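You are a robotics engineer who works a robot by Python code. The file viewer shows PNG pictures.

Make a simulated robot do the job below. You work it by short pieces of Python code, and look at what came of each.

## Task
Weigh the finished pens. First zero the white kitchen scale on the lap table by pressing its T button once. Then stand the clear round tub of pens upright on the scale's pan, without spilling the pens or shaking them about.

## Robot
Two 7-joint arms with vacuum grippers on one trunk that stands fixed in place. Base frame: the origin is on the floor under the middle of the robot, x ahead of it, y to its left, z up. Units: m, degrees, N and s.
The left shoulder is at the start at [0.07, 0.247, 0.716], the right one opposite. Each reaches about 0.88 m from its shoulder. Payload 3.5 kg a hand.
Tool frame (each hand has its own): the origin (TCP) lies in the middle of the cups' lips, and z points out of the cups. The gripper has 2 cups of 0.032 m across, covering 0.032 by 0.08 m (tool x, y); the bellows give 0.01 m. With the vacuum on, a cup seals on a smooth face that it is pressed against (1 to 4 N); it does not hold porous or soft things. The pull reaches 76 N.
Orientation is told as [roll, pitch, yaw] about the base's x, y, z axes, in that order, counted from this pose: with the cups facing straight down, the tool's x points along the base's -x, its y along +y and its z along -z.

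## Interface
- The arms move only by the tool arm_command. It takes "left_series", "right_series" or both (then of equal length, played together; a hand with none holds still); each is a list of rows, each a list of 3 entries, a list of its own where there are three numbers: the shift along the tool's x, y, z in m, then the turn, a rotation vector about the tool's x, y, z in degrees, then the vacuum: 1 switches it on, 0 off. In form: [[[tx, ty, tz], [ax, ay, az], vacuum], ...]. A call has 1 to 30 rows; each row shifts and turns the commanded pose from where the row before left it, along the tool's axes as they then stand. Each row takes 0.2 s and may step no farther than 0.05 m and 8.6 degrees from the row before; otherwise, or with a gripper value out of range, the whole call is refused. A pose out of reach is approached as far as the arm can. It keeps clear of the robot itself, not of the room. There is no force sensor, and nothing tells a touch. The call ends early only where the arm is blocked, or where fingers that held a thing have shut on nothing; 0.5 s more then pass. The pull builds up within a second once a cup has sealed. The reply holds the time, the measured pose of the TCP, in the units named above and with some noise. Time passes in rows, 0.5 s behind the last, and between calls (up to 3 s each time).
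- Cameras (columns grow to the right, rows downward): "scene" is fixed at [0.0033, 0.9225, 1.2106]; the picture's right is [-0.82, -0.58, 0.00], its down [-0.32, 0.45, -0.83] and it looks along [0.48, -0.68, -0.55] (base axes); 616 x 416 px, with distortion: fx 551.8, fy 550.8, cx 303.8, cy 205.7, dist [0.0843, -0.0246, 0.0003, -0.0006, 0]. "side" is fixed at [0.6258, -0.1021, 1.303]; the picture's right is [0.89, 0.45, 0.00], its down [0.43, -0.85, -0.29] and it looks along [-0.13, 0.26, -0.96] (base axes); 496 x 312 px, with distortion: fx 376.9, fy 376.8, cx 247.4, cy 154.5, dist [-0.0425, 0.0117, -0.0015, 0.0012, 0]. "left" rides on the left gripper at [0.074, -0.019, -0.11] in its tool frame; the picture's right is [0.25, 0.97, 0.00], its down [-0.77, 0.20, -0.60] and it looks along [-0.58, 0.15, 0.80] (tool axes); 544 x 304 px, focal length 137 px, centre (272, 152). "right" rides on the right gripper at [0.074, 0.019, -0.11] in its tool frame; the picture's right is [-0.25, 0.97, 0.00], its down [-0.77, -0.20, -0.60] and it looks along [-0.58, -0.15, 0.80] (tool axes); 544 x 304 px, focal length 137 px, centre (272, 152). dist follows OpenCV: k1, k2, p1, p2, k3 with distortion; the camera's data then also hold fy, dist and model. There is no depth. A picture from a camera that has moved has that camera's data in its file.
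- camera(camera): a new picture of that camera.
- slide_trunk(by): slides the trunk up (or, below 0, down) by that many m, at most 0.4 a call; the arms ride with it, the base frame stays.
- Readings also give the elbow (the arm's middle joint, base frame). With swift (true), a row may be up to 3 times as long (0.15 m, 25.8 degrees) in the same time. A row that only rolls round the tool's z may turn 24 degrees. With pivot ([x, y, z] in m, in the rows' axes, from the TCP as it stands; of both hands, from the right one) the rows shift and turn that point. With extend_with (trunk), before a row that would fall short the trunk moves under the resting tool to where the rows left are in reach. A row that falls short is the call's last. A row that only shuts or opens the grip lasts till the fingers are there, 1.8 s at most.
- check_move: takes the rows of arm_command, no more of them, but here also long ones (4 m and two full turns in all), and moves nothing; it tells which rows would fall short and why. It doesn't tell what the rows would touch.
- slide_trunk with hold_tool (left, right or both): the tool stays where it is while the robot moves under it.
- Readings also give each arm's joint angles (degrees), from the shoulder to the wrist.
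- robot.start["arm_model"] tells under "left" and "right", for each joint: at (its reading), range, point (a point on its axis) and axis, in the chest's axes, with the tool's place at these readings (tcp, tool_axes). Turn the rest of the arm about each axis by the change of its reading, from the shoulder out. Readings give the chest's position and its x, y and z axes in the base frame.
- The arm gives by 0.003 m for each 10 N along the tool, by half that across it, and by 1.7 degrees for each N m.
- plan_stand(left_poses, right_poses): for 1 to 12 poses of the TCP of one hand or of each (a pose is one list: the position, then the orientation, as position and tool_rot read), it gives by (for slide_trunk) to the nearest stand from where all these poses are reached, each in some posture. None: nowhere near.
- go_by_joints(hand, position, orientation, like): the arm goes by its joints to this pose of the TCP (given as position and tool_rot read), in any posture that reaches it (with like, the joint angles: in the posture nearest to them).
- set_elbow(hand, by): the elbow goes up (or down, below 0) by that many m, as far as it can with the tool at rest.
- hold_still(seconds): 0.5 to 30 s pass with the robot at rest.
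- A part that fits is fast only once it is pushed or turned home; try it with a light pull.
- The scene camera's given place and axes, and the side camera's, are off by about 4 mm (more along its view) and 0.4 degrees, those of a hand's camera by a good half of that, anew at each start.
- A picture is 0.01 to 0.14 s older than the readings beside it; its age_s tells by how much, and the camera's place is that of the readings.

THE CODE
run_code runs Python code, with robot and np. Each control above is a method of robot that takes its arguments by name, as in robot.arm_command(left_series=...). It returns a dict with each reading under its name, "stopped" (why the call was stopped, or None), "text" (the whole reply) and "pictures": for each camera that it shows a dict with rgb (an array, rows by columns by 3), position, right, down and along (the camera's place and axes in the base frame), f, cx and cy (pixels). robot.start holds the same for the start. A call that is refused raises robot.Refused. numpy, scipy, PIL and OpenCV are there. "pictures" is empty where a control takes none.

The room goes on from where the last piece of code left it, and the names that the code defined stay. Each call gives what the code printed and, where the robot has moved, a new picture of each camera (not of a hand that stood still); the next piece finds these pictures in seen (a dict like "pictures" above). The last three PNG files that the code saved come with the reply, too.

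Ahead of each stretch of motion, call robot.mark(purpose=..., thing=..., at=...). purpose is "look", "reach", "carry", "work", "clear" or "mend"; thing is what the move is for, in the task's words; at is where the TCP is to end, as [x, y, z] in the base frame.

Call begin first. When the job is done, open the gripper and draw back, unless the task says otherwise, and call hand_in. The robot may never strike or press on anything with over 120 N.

Request:
begin()

```text
The code runs in /workdir/runs/start0.
time_s: 0.0
left_position: [0.5946, 0.2271, 0.6687]
left_tool_rot: [0.1, 0.0, 0.0]
left_joint angles: [146.5, -0.3, 3.4, 88.1, 3.0, -58.4, 0.4]
left_elbow: [0.2916, 0.2406, 0.9977]
right_position: [0.5836, -0.1987, 0.6892]
right_tool_rot: [0.0, 0.0, 0.0]
right_joint angles: [141.2, 11.2, 34.7, 83.4, 54.9, -54.0, -26.0]
right_elbow: [0.3156, -0.298, 0.9773]
trunk travel left (down, up): [-0.212, 0.628]
chest position: [-0.0007, -0.0001, 0.7265]
chest axes: [[1.0, 0.0, -0.0002], [0.0, 1.0, 0.0], [0.0002, 0.0, 1.0]]
at 0 s; pictures: scene, right, left, side
```

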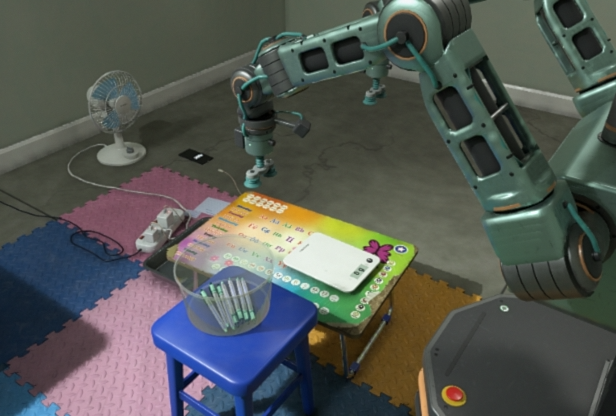

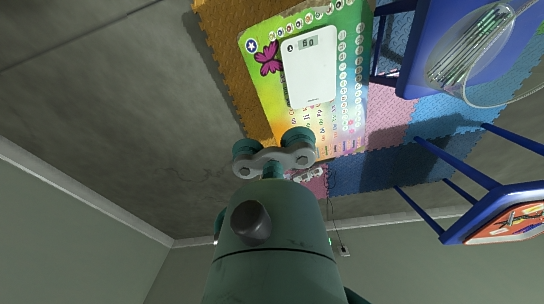

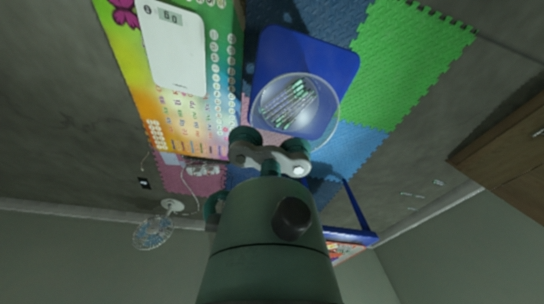

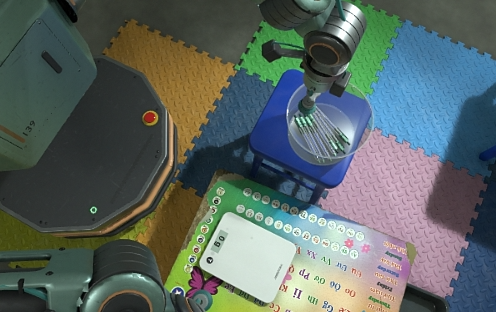

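```python
import cv2, json
from PIL import Image
S=robot.start
print(S.keys())
print(S['text'])
print(S['arm_model'])
P=S['pictures']
for k,v in P.items():
    print(k,{a:(b if a!='rgb' else b.shape) for a,b in v.items()})
def crop(p,x0,y0,x1,y1,s,name):
    im=Image.fromarray(p['rgb'][y0:y1,x0:x1]).resize(((x1-x0)*s,(y1-y0)*s),Image.BICUBIC); im.save(name)
crop(P['scene'],140,170,430,400,4,'a.png')
crop(P['side'],170,50,420,312,4,'b.png')
crop(P['left'],110,0,380,180,4,'c.png')
```

```text
dict_keys(['stopped', 'text', 'time_s', 'left_position', 'left_tool_rot', 'left_joint angles', 'left_elbow', 'right_position', 'right_tool_rot', 'right_joint angles', 'right_elbow', 'trunk travel left (down, up)', 'chest position', 'chest axes', 'pictures', 'arm_model'])
time_s: 0.0
left_position: [0.5946, 0.2271, 0.6687]
left_tool_rot: [0.1, 0.0, 0.0]
left_joint angles: [146.5, -0.3, 3.4, 88.1, 3.0, -58.4, 0.4]
left_elbow: [0.2916, 0.2406, 0.9977]
right_position: [0.5836, -0.1987, 0.6892]
right_tool_rot: [0.0, 0.0, 0.0]
right_joint angles: [141.2, 11.2, 34.7, 83.4, 54.9, -54.0, -26.0]
right_elbow: [0.3156, -0.298, 0.9773]
trunk travel left (down, up): [-0.212, 0.628]
chest position: [-0.0007, -0.0001, 0.7265]
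chest axes: [[1.0, 0.0, -0.0002], [0.0, 1.0, 0.0], [0.0002, 0.0, 1.0]]
{'left': {'at': [146.53, -0.33, 3.39, 88.1, 3.05, -58.43, 0.42], 'range': [[-66.0, 170.0], [-23.0, 147.0], [-147.0, 147.0], [2.0, 144.0], [-84.0, 84.0], [-115.0, 115.0], [-172.0, 172.0]], 'point': [[0.0699, 0.1742, -0.0101], [0.0699, 0.2467, -0.0101], [0.129, 0.2461, 0.0793], [0.2927, 0.2428, 0.2708], [0.5268, 0.2275, 0.1634], [0.5929, 0.2271, 0.1228], [0.593, 0.2271, 0.0678]], 'axis': [[0.0, -1.0, 0.0], [-0.8343, 0.0, 0.5514], [-0.5513, 0.0057, -0.8343], [0.0525, 0.9982, -0.0278], [0.5234, -0.0038, 0.8521], [-0.0072, -1.0, 0.0], [-0.0002, 0.0, 1.0]], 'slides': [False, False, False, False, False, False, False], 'tcp': [0.593, 0.2271, -0.0672], 'tool_axes': [[-1.0, 0.0, -0.0002], [0.0, 1.0, 0.0], [0.0002, 0.0, -1.0]]}, 'right': {'at': [141.2, 11.22, 34.7, 83.36, 54.91, -54.01, -25.96], 'range': [[-66.0, 170.0], [-23.0, 147.0], [-147.0, 147.0], [2.0, 144.0], [-84.0, 84.0], [-115.0, 115.0], [-172.0, 172.0]], 'point': [[0.0699, -0.1742, -0.0101], [0.0699, -0.2467, -0.0101], [0.1357, -0.2676, 0.0718], [0.3115, -0.2988, 0.2497], [0.5267, -0.1706, 0.1884], [0.5832, -0.1981, 0.1427], [0.5832, -0.1981, 0.0877]], 'axis': [[0.0, -1.0, 0.0], [0.7794, 0.0, -0.6265], [0.6145, -0.1945, 0.7645], [-0.3435, 0.8065, 0.4813], [-0.5283, 0.2578, -0.809], [-0.4379, -0.899, -0.0005], [0.0001, 0.0006, -1.0]], 'slides': [False, False, False, False, False, False, False], 'tcp': [0.5833, -0.198, -0.0473], 'tool_axes': [[-1.0, 0.0002, -0.0001], [0.0002, 1.0, 0.0006], [0.0001, 0.0006, -1.0]]}}
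scene {'position': array([0.0033, 0.9225, 1.2106]), 'right': array([-0.8158, -0.5784,  0.    ]), 'down': array([-0.3206,  0.4521, -0.8323]), 'along': array([ 0.4814, -0.679 , -0.5543]), 'f': 551.8, 'cx': 303.8, 'cy': 205.7, 'fy': 550.8, 'dist': array([ 0.0843, -0.0246,  0.0003, -0.0006,  0.    ]), 'model': 'radial', 'age_s': 0.05, 'rgb': (416, 616, 3)}
right {'position': array([ 0.5109, -0.178 ,  0.7997]), 'right': array([2.539e-01, 9.672e-01, 8.000e-04]), 'down': array([ 0.7708, -0.2028,  0.6038]), 'along': array([ 0.5843, -0.1527, -0.7971]), 'f': 137.3, 'cx': 272.0, 'cy': 152.0, 'age_s': 0.038, 'rgb': (304, 544, 3)}
left {'position': array([0.5197, 0.2079, 0.7781]), 'right': array([-2.540e-01,  9.672e-01, -5.000e-04]), 'down': array([0.771 , 0.2028, 0.6037]), 'along': array([ 0.584 ,  0.1529, -0.7972]), 'f': 137.3, 'cx': 272.0, 'cy': 152.0, 'age_s': 0.03, 'rgb': (304, 544, 3)}
side {'position': array([ 0.6258, -0.1021,  1.303 ]), 'right': array([0.893 , 0.4501, 0.    ]), 'down': array([ 0.4302, -0.8536, -0.2937]), 'along': array([-0.1322,  0.2623, -0.9559]), 'f': 376.9, 'cx': 247.4, 'cy': 154.5, 'fy': 376.8, 'dist': array([-0.0425,  0.0117, -0.0015,  0.0012,  0.    ]), 'model': 'radial', 'age_s': 0.071, 'rgb': (312, 496, 3)}
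at 0 s; pictures: a.png, b.png, c.png
```

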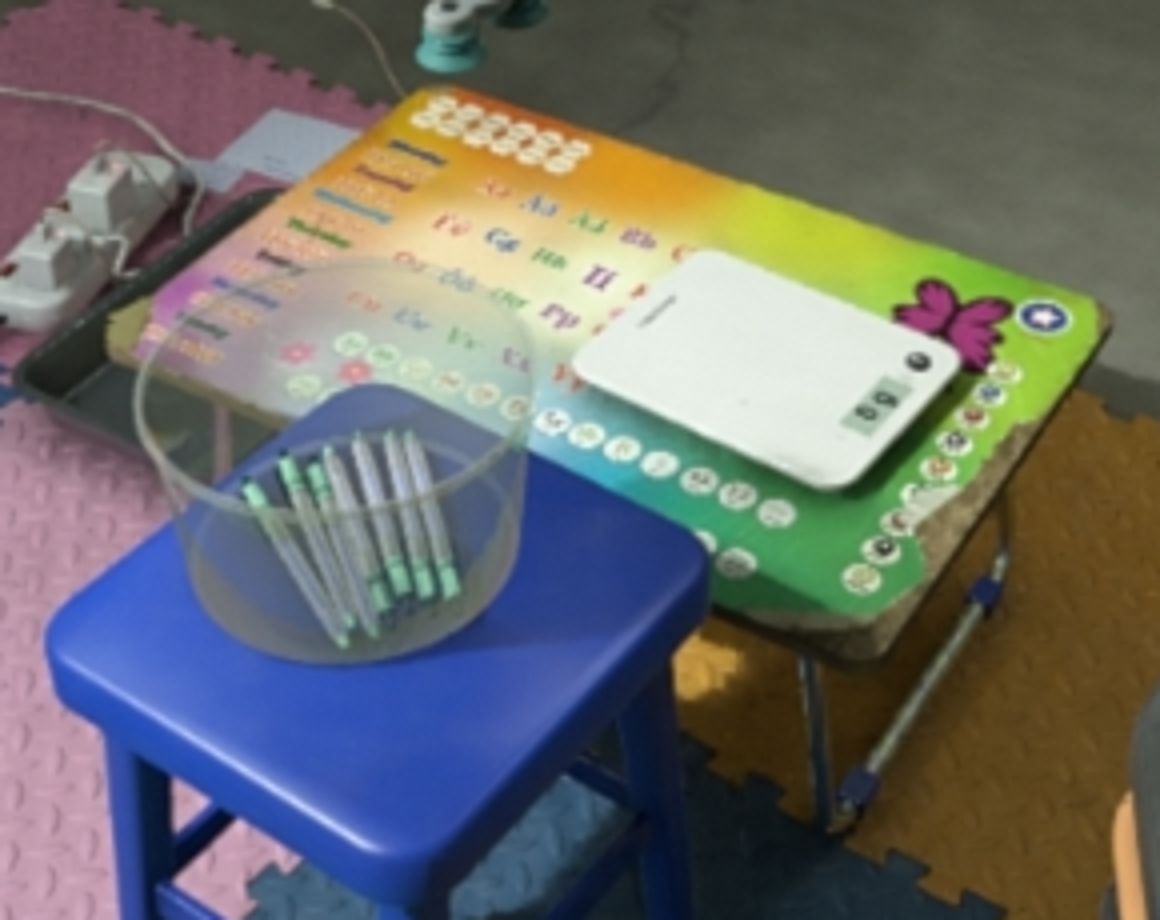

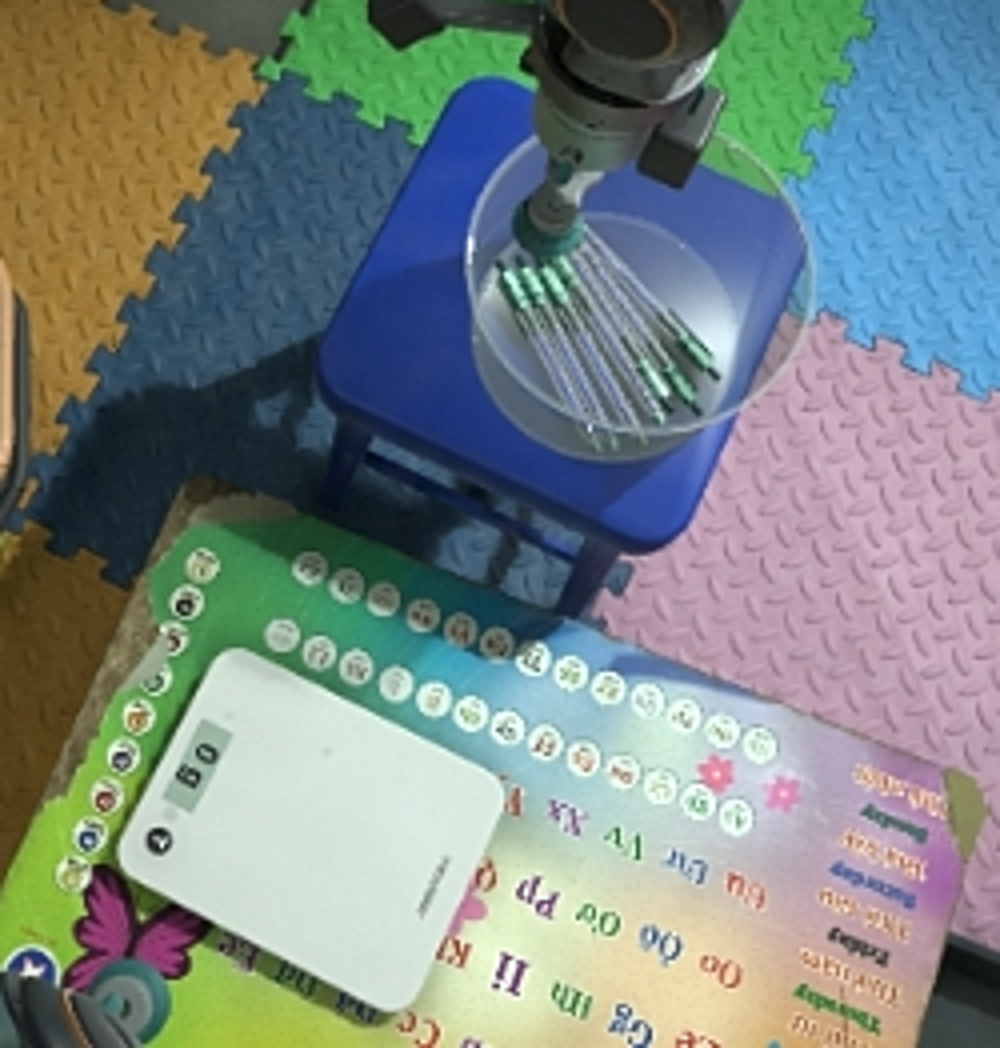

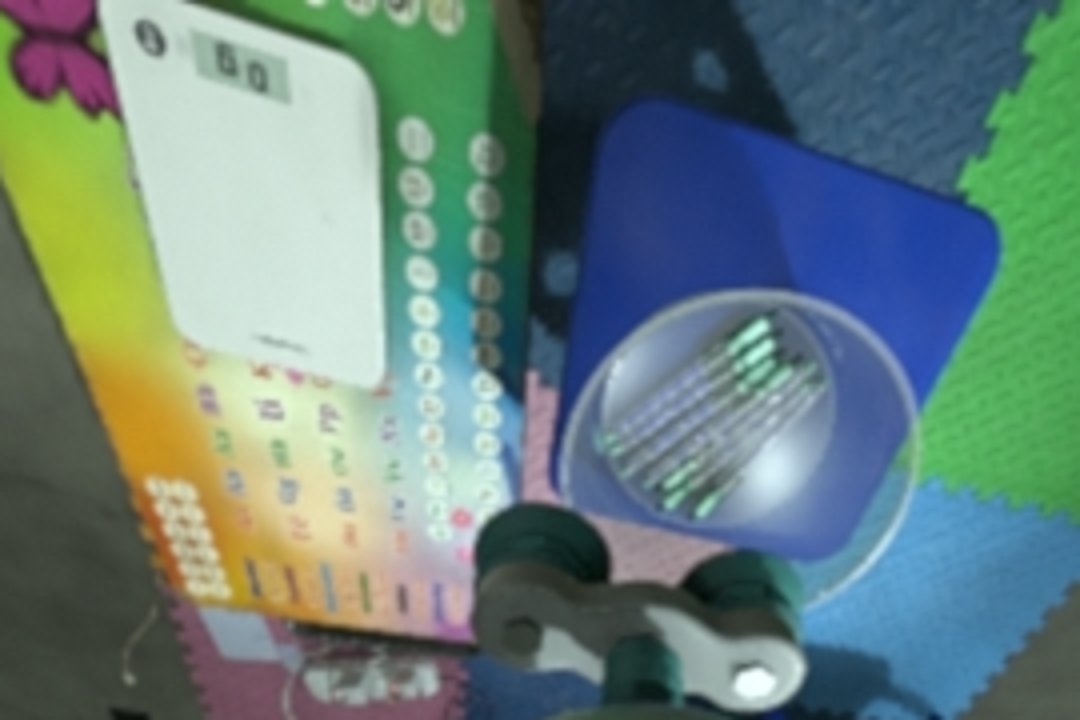

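```python
def avg(cam,n=8):
    ps=[robot.camera(camera=cam)['pictures'][cam] for i in range(n)]
    p=dict(ps[0]); p['rgb']=np.clip(np.mean([q['rgb'].astype(float) for q in ps],0)+.5,0,255).astype(np.uint8)
    for k in ['position','right','down','along']:
        p[k]=np.mean([q[k] for q in ps],0)
    return p
A={c:avg(c) for c in ['scene','side','left','right']}
print(robot.camera(camera='side')['text'])
for c in ['left','right']: print(A[c]['position'],A[c]['along'])
def zoom(p,x0,y0,x1,y1,s,name,curves=None,pts=None,grid=10):
    rgb=p['rgb']
    im=cv2.resize(rgb[y0:y1,x0:x1],None,fx=s,fy=s,interpolation=cv2.INTER_CUBIC)
    im=np.ascontiguousarray(im)
    f=lambda u,v:((u-x0+.5)*s-.5,(v-y0+.5)*s-.5)
    if grid:
        for u in range((x0//grid+1)*grid,x1,grid):
            X=int(round(f(u,0)[0])); cv2.line(im,(X,0),(X,8),(255,255,0),1); cv2.putText(im,str(u),(X-12,20),0,0.38,(255,255,0),1)
        for v in range((y0//grid+1)*grid,y1,grid):
            Y=int(round(f(0,v)[1])); cv2.line(im,(0,Y),(8,Y),(255,255,0),1); cv2.putText(im,str(v),(10,Y+4),0,0.38,(255,255,0),1)
    for c in (curves or []):
        uv=proj(p,c)
        for u,v in uv:
            X,Y=f(u,v)
            if abs(X)<1e4 and abs(Y)<1e4: cv2.circle(im,(int(round(X)),int(round(Y))),1,(255,0,0),-1)
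    Image.fromarray(im).save(name)
def KM(p): return np.array([[p['f'],0,p['cx']],[0,p.get('fy',p['f']),p['cy']],[0,0,1.]])
def RM(p): return np.array([p['right'],p['down'],p['along']])
def proj(p,X):
    X=np.atleast_2d(np.array(X,float)); c=(X-p['position'])@RM(p).T
    uv,_=cv2.projectPoints(c,np.zeros(3),np.zeros(3),KM(p),np.array(p.get('dist',np.zeros(5)),float))
    return uv.reshape(-1,2)
def ray(p,uv):
    n=cv2.undistortPoints(np.array([[uv]],float),KM(p),np.array(p.get('dist',np.zeros(5)),float)).ravel()
    d=RM(p).T@np.array([n[0],n[1],1]); return d/np.linalg.norm(d)
def tri(obs):
    M=np.zeros((3,3));b=np.zeros(3)
    for p,uv in obs:
        d=ray(p,uv);Q=np.eye(3)-np.outer(d,d);M+=Q;b+=Q@p['position']
    X=np.linalg.solve(M,b)
    return X,[np.round(proj(p,X)[0]-uv,1) for p,uv in obs]
def onz(p,uv,z):
    d=ray(p,uv);return p['position']+d*(z-p['position'][2])/d[2]
zoom(A['scene'],270,220,400,305,9,'a.png')
zoom(A['side'],185,200,310,312,9,'b.png')
zoom(A['right'],240,10,360,120,9,'c.png')
```

```text
taken
[0.5197 0.2079 0.7781] [ 0.584   0.1529 -0.7972]
[ 0.5109 -0.178   0.7997] [ 0.5843 -0.1527 -0.7971]
at 0 s; pictures: a.png, b.png, c.png
```

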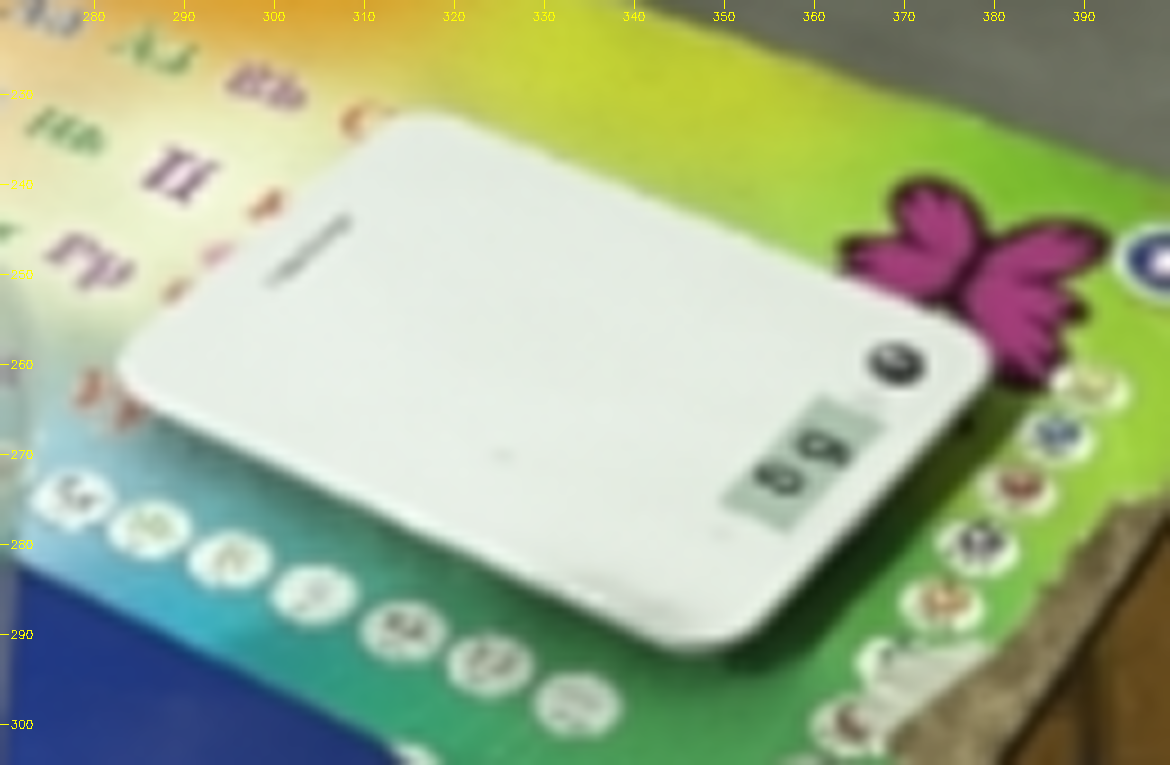

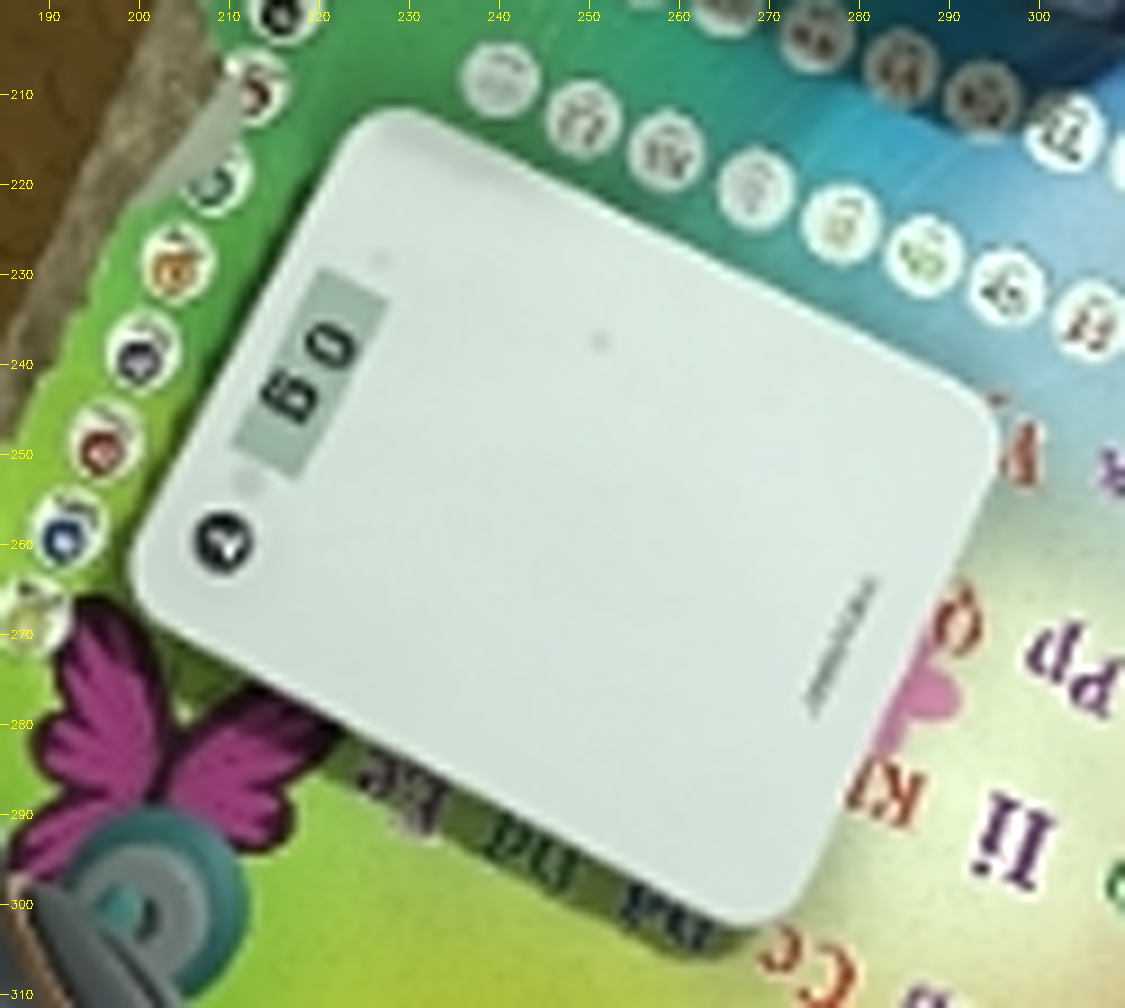

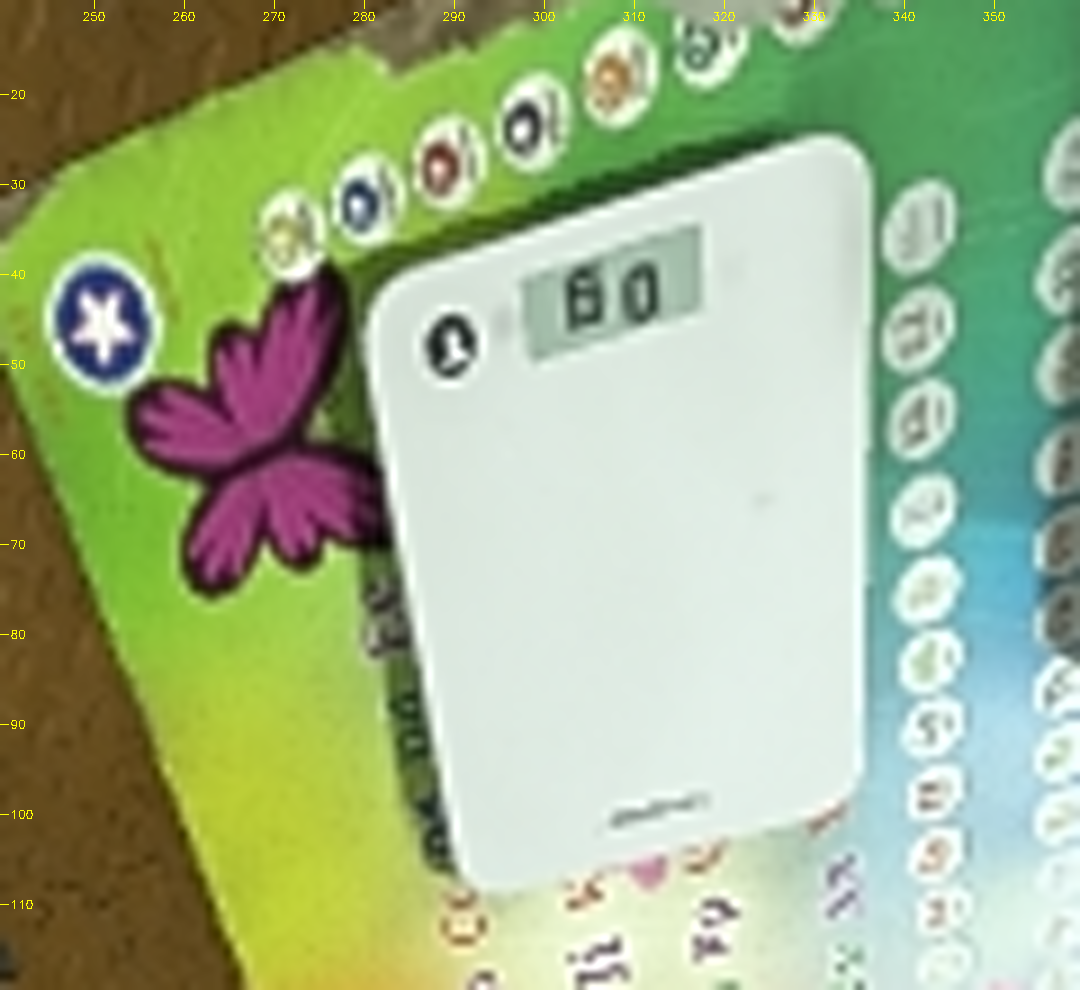

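```python
zoom(A['left'],120,0,250,110,9,'a.png')
zoom(A['scene'],160,220,290,345,9,'b.png')
zoom(A['side'],270,65,390,180,9,'c.png')
```

```text
at 0 s; pictures: a.png, b.png, c.png
```

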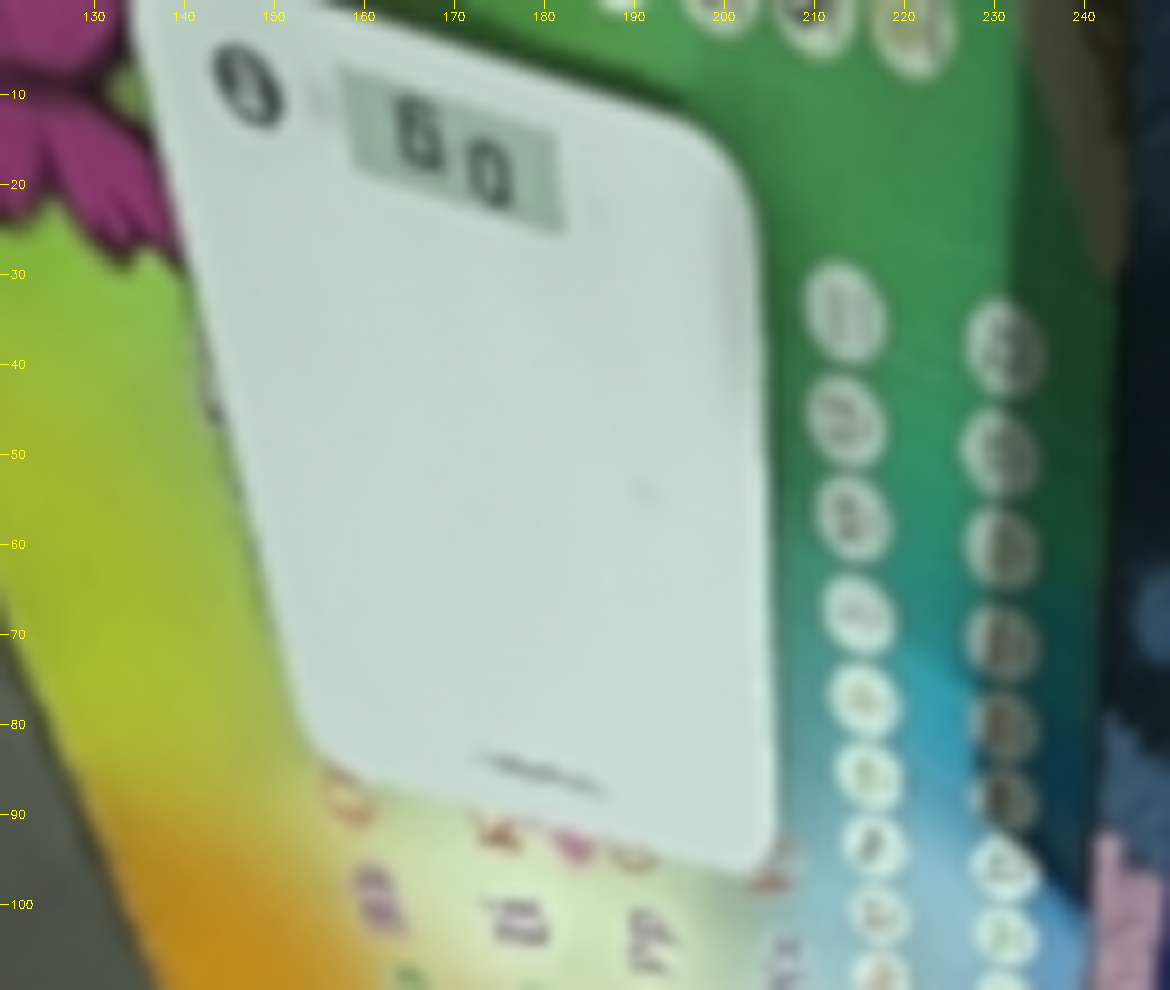

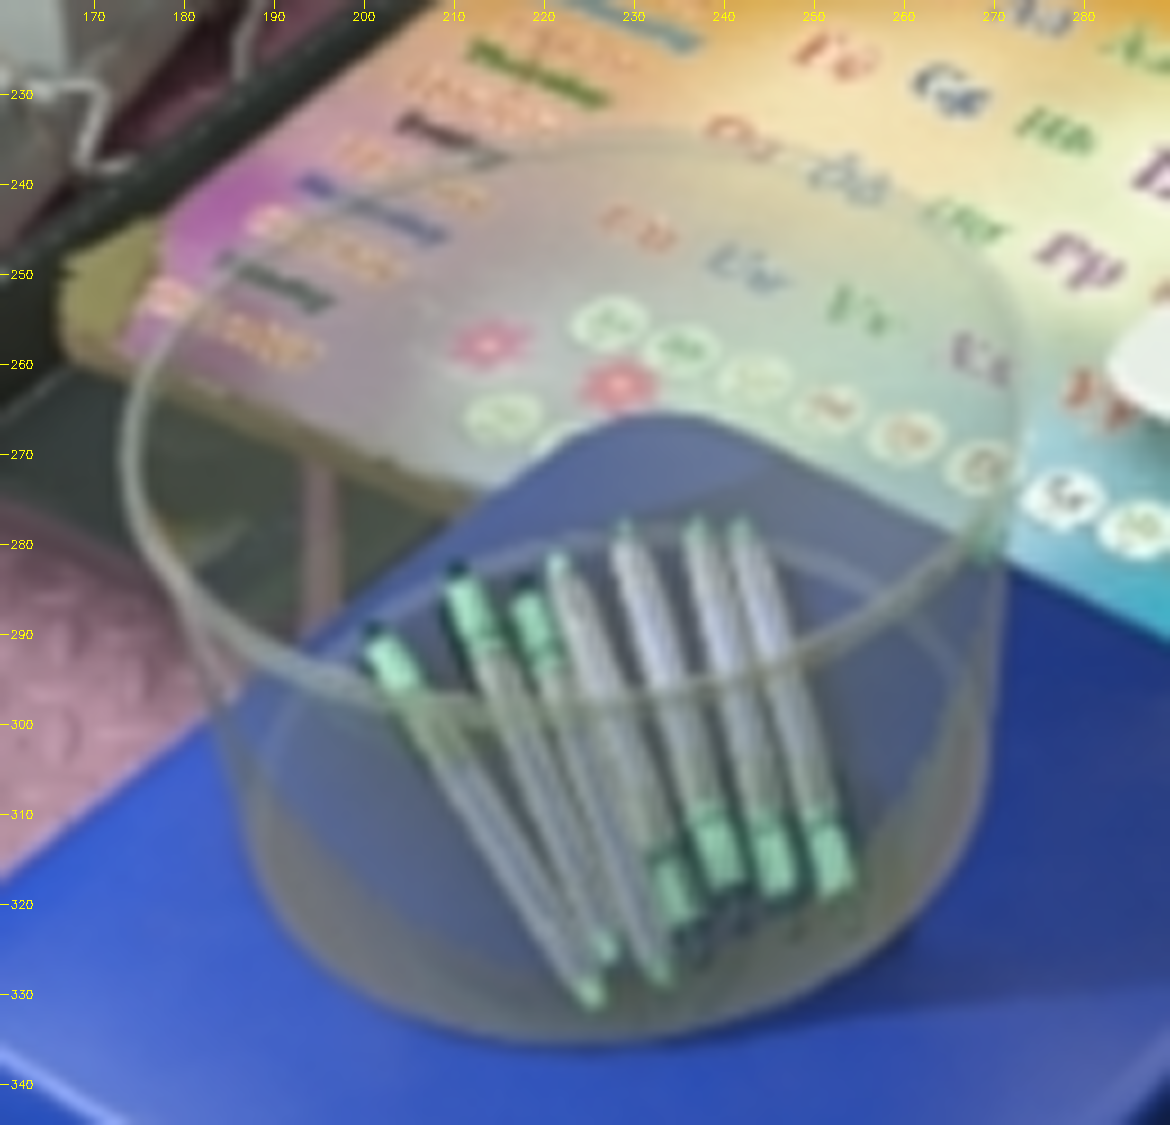

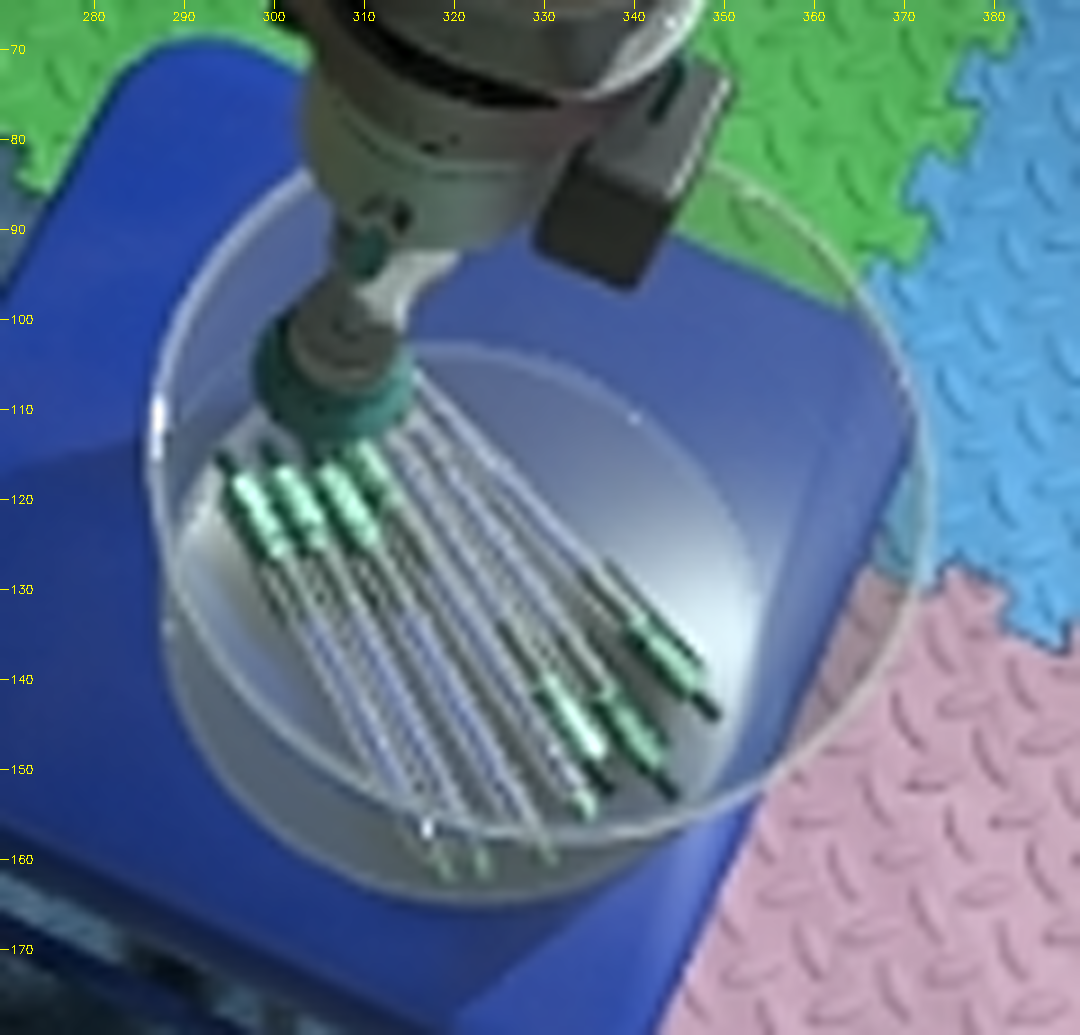

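```python
zoom(A['left'],235,55,355,170,9,'a.png')
zoom(A['right'],400,0,544,125,8,'b.png')
zoom(A['scene'],210,40,340,200,7,'c.png')
```

```text
at 0 s; pictures: a.png, b.png, c.png
```

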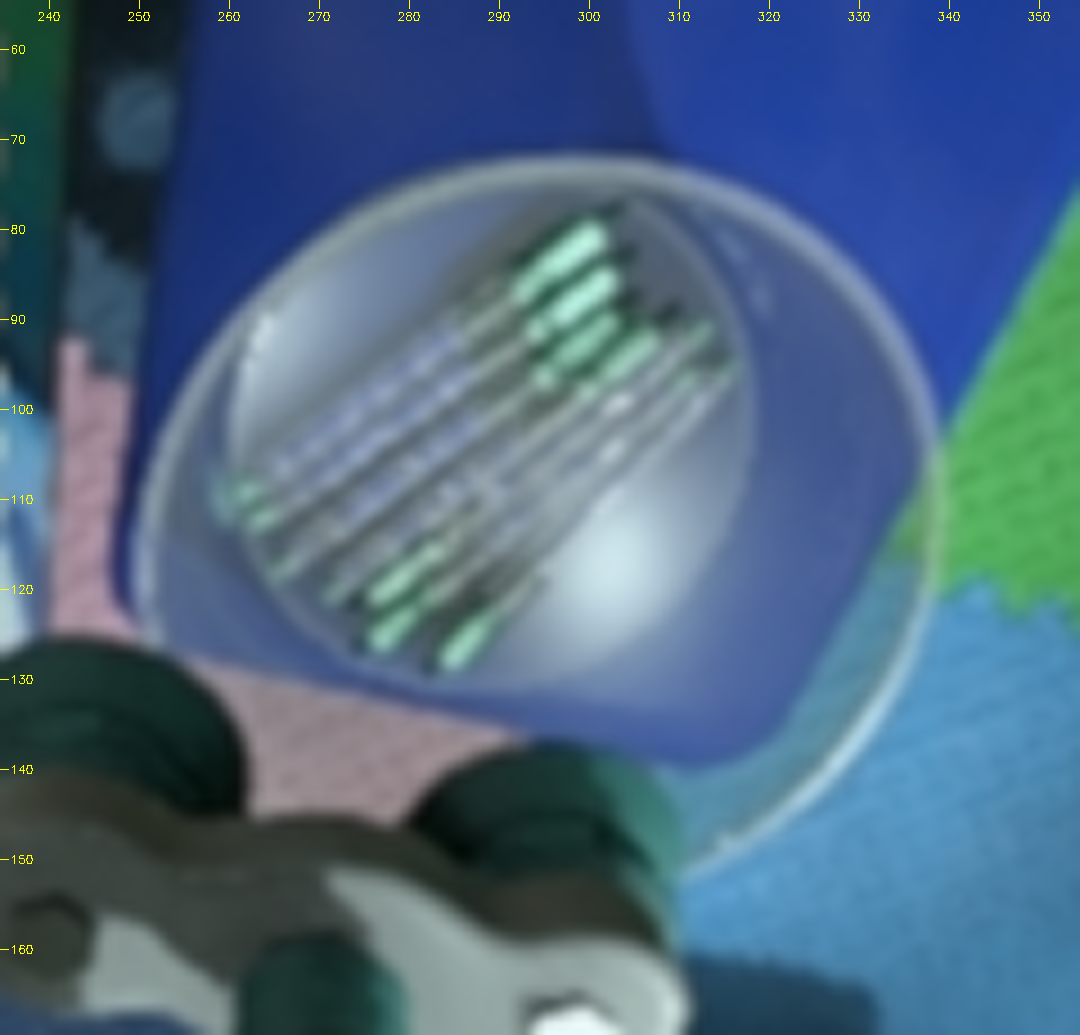

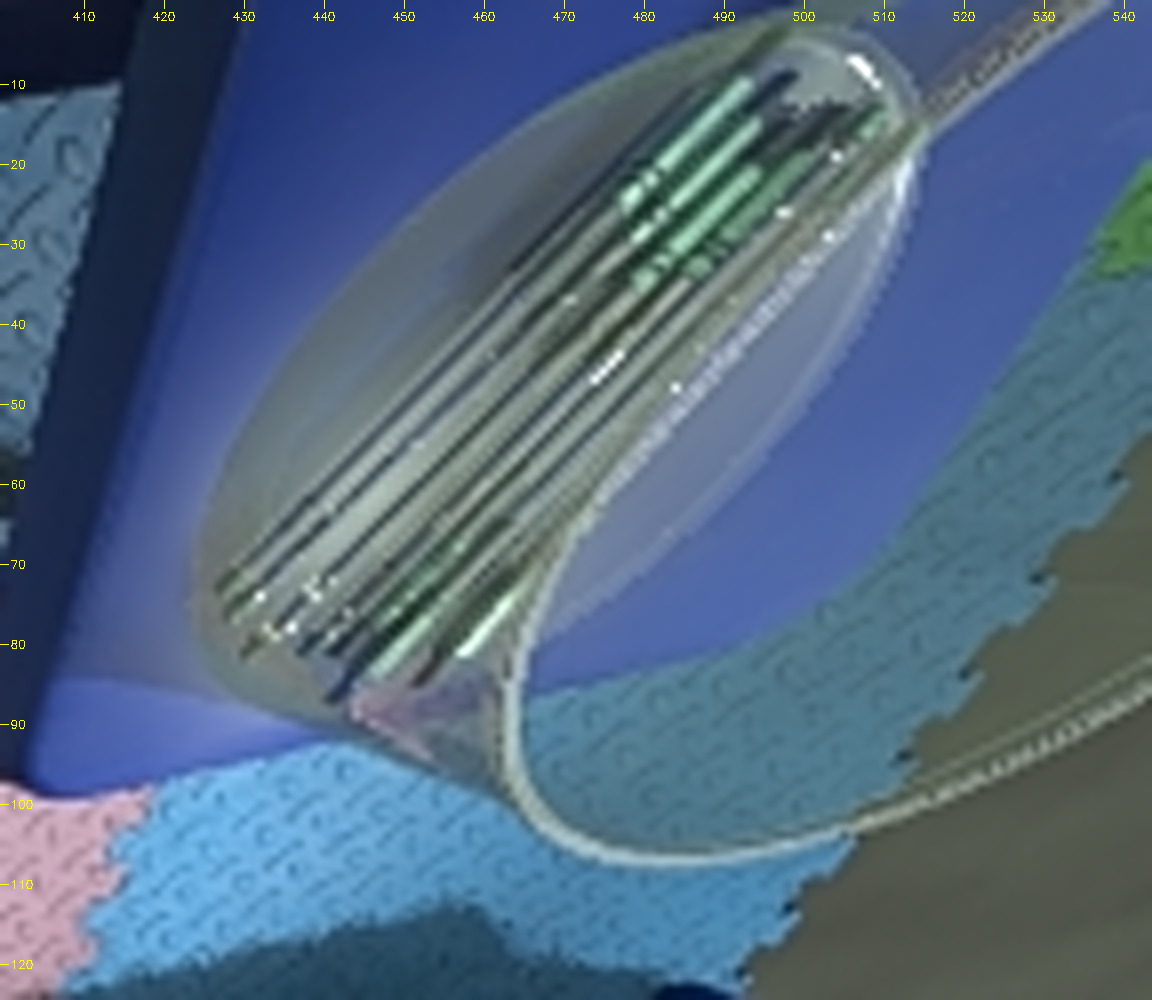

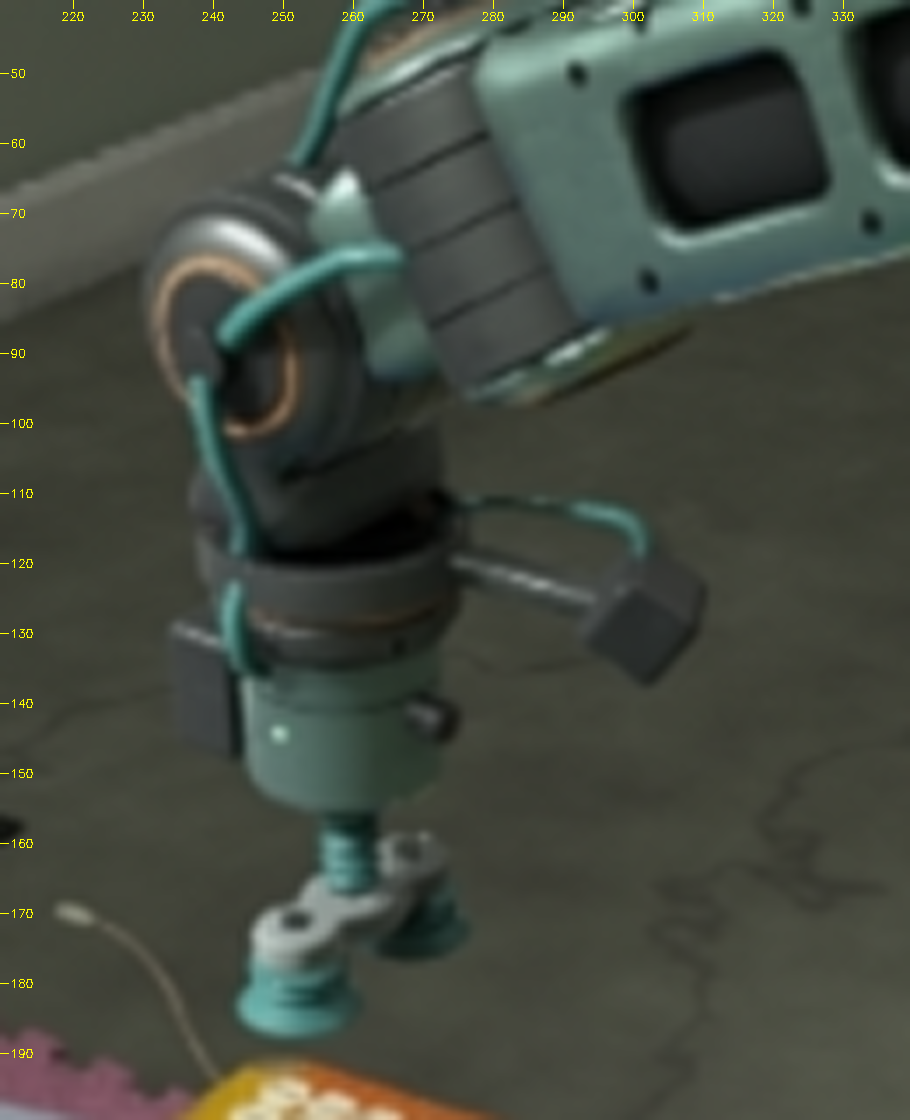

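```python
from scipy.optimize import least_squares
from scipy.spatial.transform import Rotation as Rot
def Z(x0,y0,s): return lambda X,Y: np.array([x0+(X+.5)/s-.5,y0+(Y+.5)/s-.5])
sc=Z(270,220,9); sd=Z(185,200,9); rt=Z(240,10,9); lf=Z(120,0,9)
sc2=Z(160,220,9); sd2=Z(270,65,9); lf2=Z(235,55,9); rt2=Z(400,0,8)
feat={
'T':dict(scene=sc(896,364),side=sd(223,543),right=rt(451,346),left=lf(248,86)),
'd1':dict(scene=sc(885,424),side=sd(230,445),right=rt(521,277),left=lf(338,63)),
'd2':dict(scene=sc(826,394),side=sd(297,478),right=rt(532,364),left=lf(354,168)),
'd3':dict(scene=sc(720,502),side=sd(390,299),right=rt(703,313),left=lf(566,237)),
'd4':dict(scene=sc(783,535),side=sd(322,266),right=rt(701,223),left=lf(555,132)),
'spot':dict(scene=sc(503,455),side=sd(600,342),right=rt(763,499),left=lf(644,491)),
'logo':dict(scene=sc(310,250),side=sd(842,646),right=rt(659,811),left=lf(541,775)),
'c1':dict(scene=sc(578,706),side=sd(500,79),right=rt(920,227),left=lf(845,312)),
'c2':dict(scene=sc(490,665),side=sd(584,119),right=rt(919,329),left=lf(846,421)),
'c3':dict(scene=sc(403,632),side=sd(666,152),right=rt(923,417),left=lf(853,519)),
'c4':dict(scene=sc(314,594),side=sd(756,189),right=rt(923,510),left=lf(859,615)),
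'c5':dict(scene=sc(230,561),side=sd(841,224),right=rt(926,589),left=lf(865,700)),
'c6':dict(scene=sc(149,529),side=sd(924,256),right=rt(930,660),left=lf(869,776)),
'c7':dict(scene=sc(72,498),side=sd(1007,288),right=rt(932,727),left=lf(875,846)),
'e1':dict(scene=sc(1018,487),side=sd(104,446),right=rt(447,163)),
'e2':dict(scene=sc(942,603),side=sd(177,263),right=rt(620,76)),
'pen1':dict(scene=sc2(390,662),side=sd2(675,668),left=lf2(463,648),right=rt2(485,628)),
}
for k,o in feat.items():
    X,r=tri([(A[c],uv) for c,uv in o.items()]); print(k,X.round(4),r)
rim={'scene':[sc2(*q) for q in [(130,450),(150,545),(230,635),(350,690),(480,710),(620,703),(780,662),(900,595),(985,515),(1018,400),(990,290),(880,195),(650,138),(450,170),(300,240),(170,345)]],
'side':[sd2(*q) for q in [(157,430),(180,310),(250,215),(175,570),(250,705),(400,810),(540,836),(700,812),(830,725),(910,595),(930,480),(895,340),(820,235),(740,180)]],
'left':[lf2(*q) for q in [(143,580),(170,430),(250,310),(400,205),(570,165),(720,188),(850,275),(920,390),(938,510),(905,660),(820,780),(720,850)]],
'right':[rt2(*q) for q in [(513,720),(530,610),(600,490),(720,360),(850,220),(1000,80),(550,825),(680,860),(850,830),(1000,775),(1130,705)]]}
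bot={'scene':[sc2(*q) for q in [(280,900),(360,985),(470,1035),(580,1047),(720,1030),(850,965),(940,880),(978,815)]],
'side':[sd2(*q) for q in [(162,630),(190,735),(270,835),(380,890),(490,905),(600,885),(440,341),(600,382),(720,490)]],
'left':[lf2(*q) for q in [(756,400),(720,280),(730,520),(640,640),(480,692),(330,640),(228,440)]],
'right':[rt2(*q) for q in [(191,590),(220,465),(300,325),(420,190),(560,85),(700,22),(860,35),(915,120),(880,300),(780,440),(640,575)]]}
names=list(feat); cams=['scene','side','left','right']
def adj(p,v):
    q=dict(p); R=Rot.from_rotvec(v[3:]).as_matrix(); q['position']=p['position']+v[:3]
    for k in ['right','down','along']: q[k]=R@p[k]
    return q
sg={'scene':(.004,.007),'side':(.004,.007),'left':(.002,.004),'right':(.002,.004)}
def unpack(x):
    C={c:adj(A[c],x[6*i:6*i+6]) for i,c in enumerate(cams)}
    return C,x[24:30],x[30:].reshape(-1,3)
def res(x):
    C,t,X=unpack(x); r=[]
    for i,c in enumerate(cams):
        r+=list(x[6*i:6*i+3]/sg[c][0])+list(x[6*i+3:6*i+6]/sg[c][1])
    for k,Xk in zip(names,X):
        for c,uv in feat[k].items(): r+=list((proj(C[c],Xk)[0]-uv)/(0.3 if k!='pen1' else 1.5))
    th=np.linspace(0,2*np.pi,721)
    for D,z,rad,s in [(rim,t[2],t[3],.5),(bot,t[4],t[5],.7)]:
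        circ=np.c_[t[0]+rad*np.cos(th),t[1]+rad*np.sin(th),np.full_like(th,z)]
        for c,pts in D.items():
            uv=proj(C[c],circ)
            for q in pts:
                j=min(np.argmin(((uv-q)**2).sum(1)),719); tg=uv[j+1]-uv[j]; tg/=np.linalg.norm(tg)
                e=q-uv[j]; r.append((tg[0]*e[1]-tg[1]*e[0])/s)
    for grp in [['d1','d2','d3','d4','spot','logo'],['c1','c2','c3','c4','c5','c6','c7','e1','e2']]:
        zz=np.array([X[names.index(k)][2] for k in grp]); r+=list((zz-zz.mean())/.0005)
    return np.array(r)
x0=np.r_[np.zeros(24),[.6,.3,.55,.09,.44,.08],np.ravel([tri([(A[c],uv) for c,uv in feat[k].items()])[0] for k in names])]
sol=least_squares(res,x0,x_scale=.002,diff_step=None)
C,tub,X=unpack(sol.x)
print(sol.cost,len(sol.fun)); print(sol.x[:24].reshape(4,6).round(4)); print('tub',tub.round(4))
for k,Xk in zip(names,X): print(k,Xk.round(4))
cov=np.linalg.inv(sol.jac.T@sol.jac); print(np.sqrt(np.diag(cov))[24:33].round(4))
```

```text
T [ 0.5254 -0.1248  0.2672] [array([ 1.6, -0.7]), array([ 0.6, -0. ]), array([0. , 0.2]), array([1.6, 1.1])]
d1 [ 0.5138 -0.0988  0.2671] [array([ 1.8, -0.6]), array([ 0.5, -0.1]), array([0.1, 0.5]), array([1.5, 1.1])]
d2 [ 0.5362 -0.0989  0.2679] [array([ 1. , -0.7]), array([0.5, 0.2]), array([-0.1, -0.2]), array([1.4, 0.9])]
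d3 [ 0.5368 -0.0402  0.2668] [array([ 1.1, -0.6]), array([0.5, 0.4]), array([ 0. , -0.4]), array([1.3, 1. ])]
d4 [ 0.5137 -0.0399  0.2666] [array([ 1.8, -0.8]), array([0.6, 0.1]), array([-0.1, -0.1]), array([1.6, 1.5])]
spot [ 0.5982 -0.0225  0.2662] [array([ 1.7, -0.6]), array([0.3, 0.1]), array([-0.1,  0.1]), array([1.4, 1.1])]
logo [ 0.7009 -0.0688  0.266 ] [array([ 1.3, -0.5]), array([ 0.4, -0.1]), array([-0.2,  0. ]), array([1.1, 0.7])]
c1 [0.5339 0.0369 0.2479] [array([ 1.6, -0.7]), array([0.4, 0.2]), array([-0.2, -0. ]), array([1.3, 1.2])]
c2 [0.5628 0.0375 0.2482] [array([ 1.6, -0.6]), array([0.3, 0.1]), array([-0.2,  0.1]), array([1.3, 1.1])]
c3 [0.5903 0.04   0.2479] [array([ 1.8, -0.6]), array([0.4, 0.1]), array([-0.2,  0.3]), array([1.3, 0.9])]
c4 [0.6202 0.0419 0.2475] [array([ 1.7, -0.4]), array([0.4, 0.2]), array([-0.1,  0. ]), array([1.1, 0.9])]
c5 [0.6484 0.0443 0.2471] [array([ 1.7, -0.4]), array([0.4, 0.2]), array([-0.1,  0.1]), array([1. , 0.8])]
c6 [0.6754 0.0467 0.2475] [array([ 1.8, -0.4]), array([0.4, 0.2]), array([-0.1,  0.1]), array([1.1, 0.8])]
c7 [0.7022 0.0491 0.2472] [array([ 1.7, -0.2]), array([0.3, 0.3]), array([-0.1,  0. ]), array([1. , 0.9])]
e1 [ 0.4783 -0.1154  0.2469] [array([ 1.4, -0. ]), array([ 1. , -0.3]), array([0.1, 0.5])]
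e2 [ 0.4718 -0.0574  0.2473] [array([1.3, 0. ]), array([ 0.8, -0.1]), array([0.1, 0.4])]
pen1 [0.7068 0.3067 0.3735] [array([2., 0.]), array([ 0.7, -0. ]), array([0.8, 0.9]), array([-1.,  0.])]
61.83275176398095 259
[[-0.0045 -0.0052  0.0058  0.0034 -0.0019 -0.0018]
 [ 0.0007  0.0054 -0.0018 -0.0069 -0.0004 -0.0004]
 [ 0.0021  0.0008  0.0008  0.0017 -0.0011 -0.0042]
 [-0.0011 -0.0009 -0.0019 -0.0021 -0.0027 -0.0001]]
tub [0.6435 0.293  0.4817 0.101  0.3648 0.0876]
T [ 0.5253 -0.1271  0.2667]
d1 [ 0.5137 -0.1009  0.2666]
d2 [ 0.5362 -0.1013  0.2667]
d3 [ 0.5369 -0.0425  0.2665]
d4 [ 0.5137 -0.0422  0.2665]
spot [ 0.5982 -0.0248  0.2666]
logo [ 0.7007 -0.0711  0.2667]
c1 [0.5342 0.0346 0.2481]
c2 [0.563  0.0352 0.2482]
c3 [0.5905 0.0378 0.2482]
c4 [0.6204 0.0396 0.2482]
c5 [0.6485 0.0419 0.2482]
c6 [0.6755 0.0444 0.2483]
c7 [0.7023 0.0467 0.2483]
e1 [ 0.4778 -0.1183  0.2482]
e2 [ 0.4714 -0.0606  0.2483]
pen1 [0.7068 0.3033 0.3757]
[0.0017 0.0017 0.002  0.0004 0.0025 0.0004 0.0018 0.0019 0.0032]
at 0 s; pictures: none, as the robot has not moved
```

```python
zs=.2666
for n,pts in dict(near=[(310,200),(160,490)],left=[(480,133),(930,364)],far=[(975,500),(820,840)],right=[(200,650),(660,893)]).items():
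    print(n,[onz(C['side'],sd(*q),zs).round(4) for q in pts])
for n,pts in dict(near=[(440,255),(760,150)],left=[(873,230),(864,740)],far=[(780,822),(540,885)],right=[(375,400),(446,820)]).items():
    print(n,[onz(C['right'],rt(*q),zs).round(4) for q in pts])
s4=Z(170,50,4)
print('stool',[onz(C['side'],s4(*q),.36).round(3) for q in [(450,100),(325,340),(345,420),(610,545),(695,520),(800,230),(520,85)]])
print('table',[onz(C['side'],s4(*q),.248).round(3) for q in [(190,480),(985,785),(0,880)]])
s5=Z(140,170,4)
print('table',[onz(C['scene'],s5(*q),.248).round(3) for q in [(430,85),(1118,305),(870,665)]])
print('button dia',np.linalg.norm(onz(C['side'],sd(192,543),zs)-onz(C['side'],sd(254,543),zs)))
# wall silhouettes
def wall(p,uv):
    d=ray(p,uv);o=p['position']; 
    best=None
    ts=np.linspace(.2,1.5,6000); Pn=o+ts[:,None]*d
    r=np.hypot(Pn[:,0]-tub[0],Pn[:,1]-tub[1]); j=np.argmin(r-0.1*Pn[:,2]); return round(Pn[j,2],4),round(r[j],4)
for q in [(187,630),(215,720),(240,810),(1005,600),(995,700),(985,780)]: print(wall(C['scene'],sc2(*q)))
for q in [(250,710),(350,745),(480,795)]: print(wall(C['right'],rt2(*q)))
def circ(c,r,z,n=90):
    th=np.linspace(0,2*np.pi,n); return np.c_[c[0]+r*np.cos(th),c[1]+r*np.sin(th),np.full(n,z)]
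cv=[circ(tub,tub[3],tub[2]),circ(tub,tub[5],tub[4])]
L=np.array(S['left_position']);Rr=np.array(S['right_position'])
cups=[circ(p+[0,s*.024,0],.016,p[2],30) for p in (np.array([.5923,.227,.6593]),np.array([.5826,-.198,.679]),L,Rr) for s in (1,-1)]
zoom(C['scene'],160,150,290,345,6,'a.png',cv+cups)
zoom(C['side'],270,65,390,180,9,'b.png',cv+cups)
zoom(C['left'],215,55,355,190,8,'c.png',cv+cups)
```

```text
near [array([ 0.5012, -0.0264,  0.2666]), array([ 0.5014, -0.1221,  0.2666])]
left [array([0.5379, 0.0149, 0.2666]), array([0.6896, 0.0138, 0.2666])]
far [array([ 0.7182, -0.016 ,  0.2666]), array([ 0.7185, -0.1229,  0.2666])]
right [array([ 0.5337, -0.157 ,  0.2666]), array([ 0.6837, -0.1566,  0.2666])]
near [array([ 0.5007, -0.1262,  0.2666]), array([ 0.5012, -0.0229,  0.2666])]
left [array([0.5305, 0.0123, 0.2666]), array([0.6933, 0.0122, 0.2666])]
far [array([ 0.7181, -0.0215,  0.2666]), array([ 0.7192, -0.1228,  0.2666])]
right [array([ 0.5334, -0.1553,  0.2666]), array([ 0.6816, -0.1573,  0.2666])]
stool [array([0.479, 0.406, 0.36 ]), array([0.481, 0.208, 0.36 ]), array([0.517, 0.164, 0.36 ]), array([0.705, 0.166, 0.36 ]), array([0.747, 0.205, 0.36 ]), array([0.733, 0.424, 0.36 ]), array([0.518, 0.438, 0.36 ])]
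table [array([0.424, 0.105, 0.248]), array([1.012, 0.158, 0.248]), array([ 0.44 , -0.199,  0.248])]
table [array([ 1.041, -0.229,  0.248]), array([ 0.451, -0.284,  0.248]), array([0.421, 0.11 , 0.248])]
button dia 0.01832805222153439
(np.float64(0.4453), np.float64(0.0949))
(np.float64(0.4167), np.float64(0.0921))
(np.float64(0.3875), np.float64(0.0897))
(np.float64(0.4219), np.float64(0.0945))
(np.float64(0.3899), np.float64(0.0909))
(np.float64(0.3638), np.float64(0.0876))
(np.float64(0.3653), np.float64(0.0899))
(np.float64(0.4044), np.float64(0.0923))
(np.float64(0.4485), np.float64(0.096))
at 0 s; pictures: a.png, b.png, c.png
```

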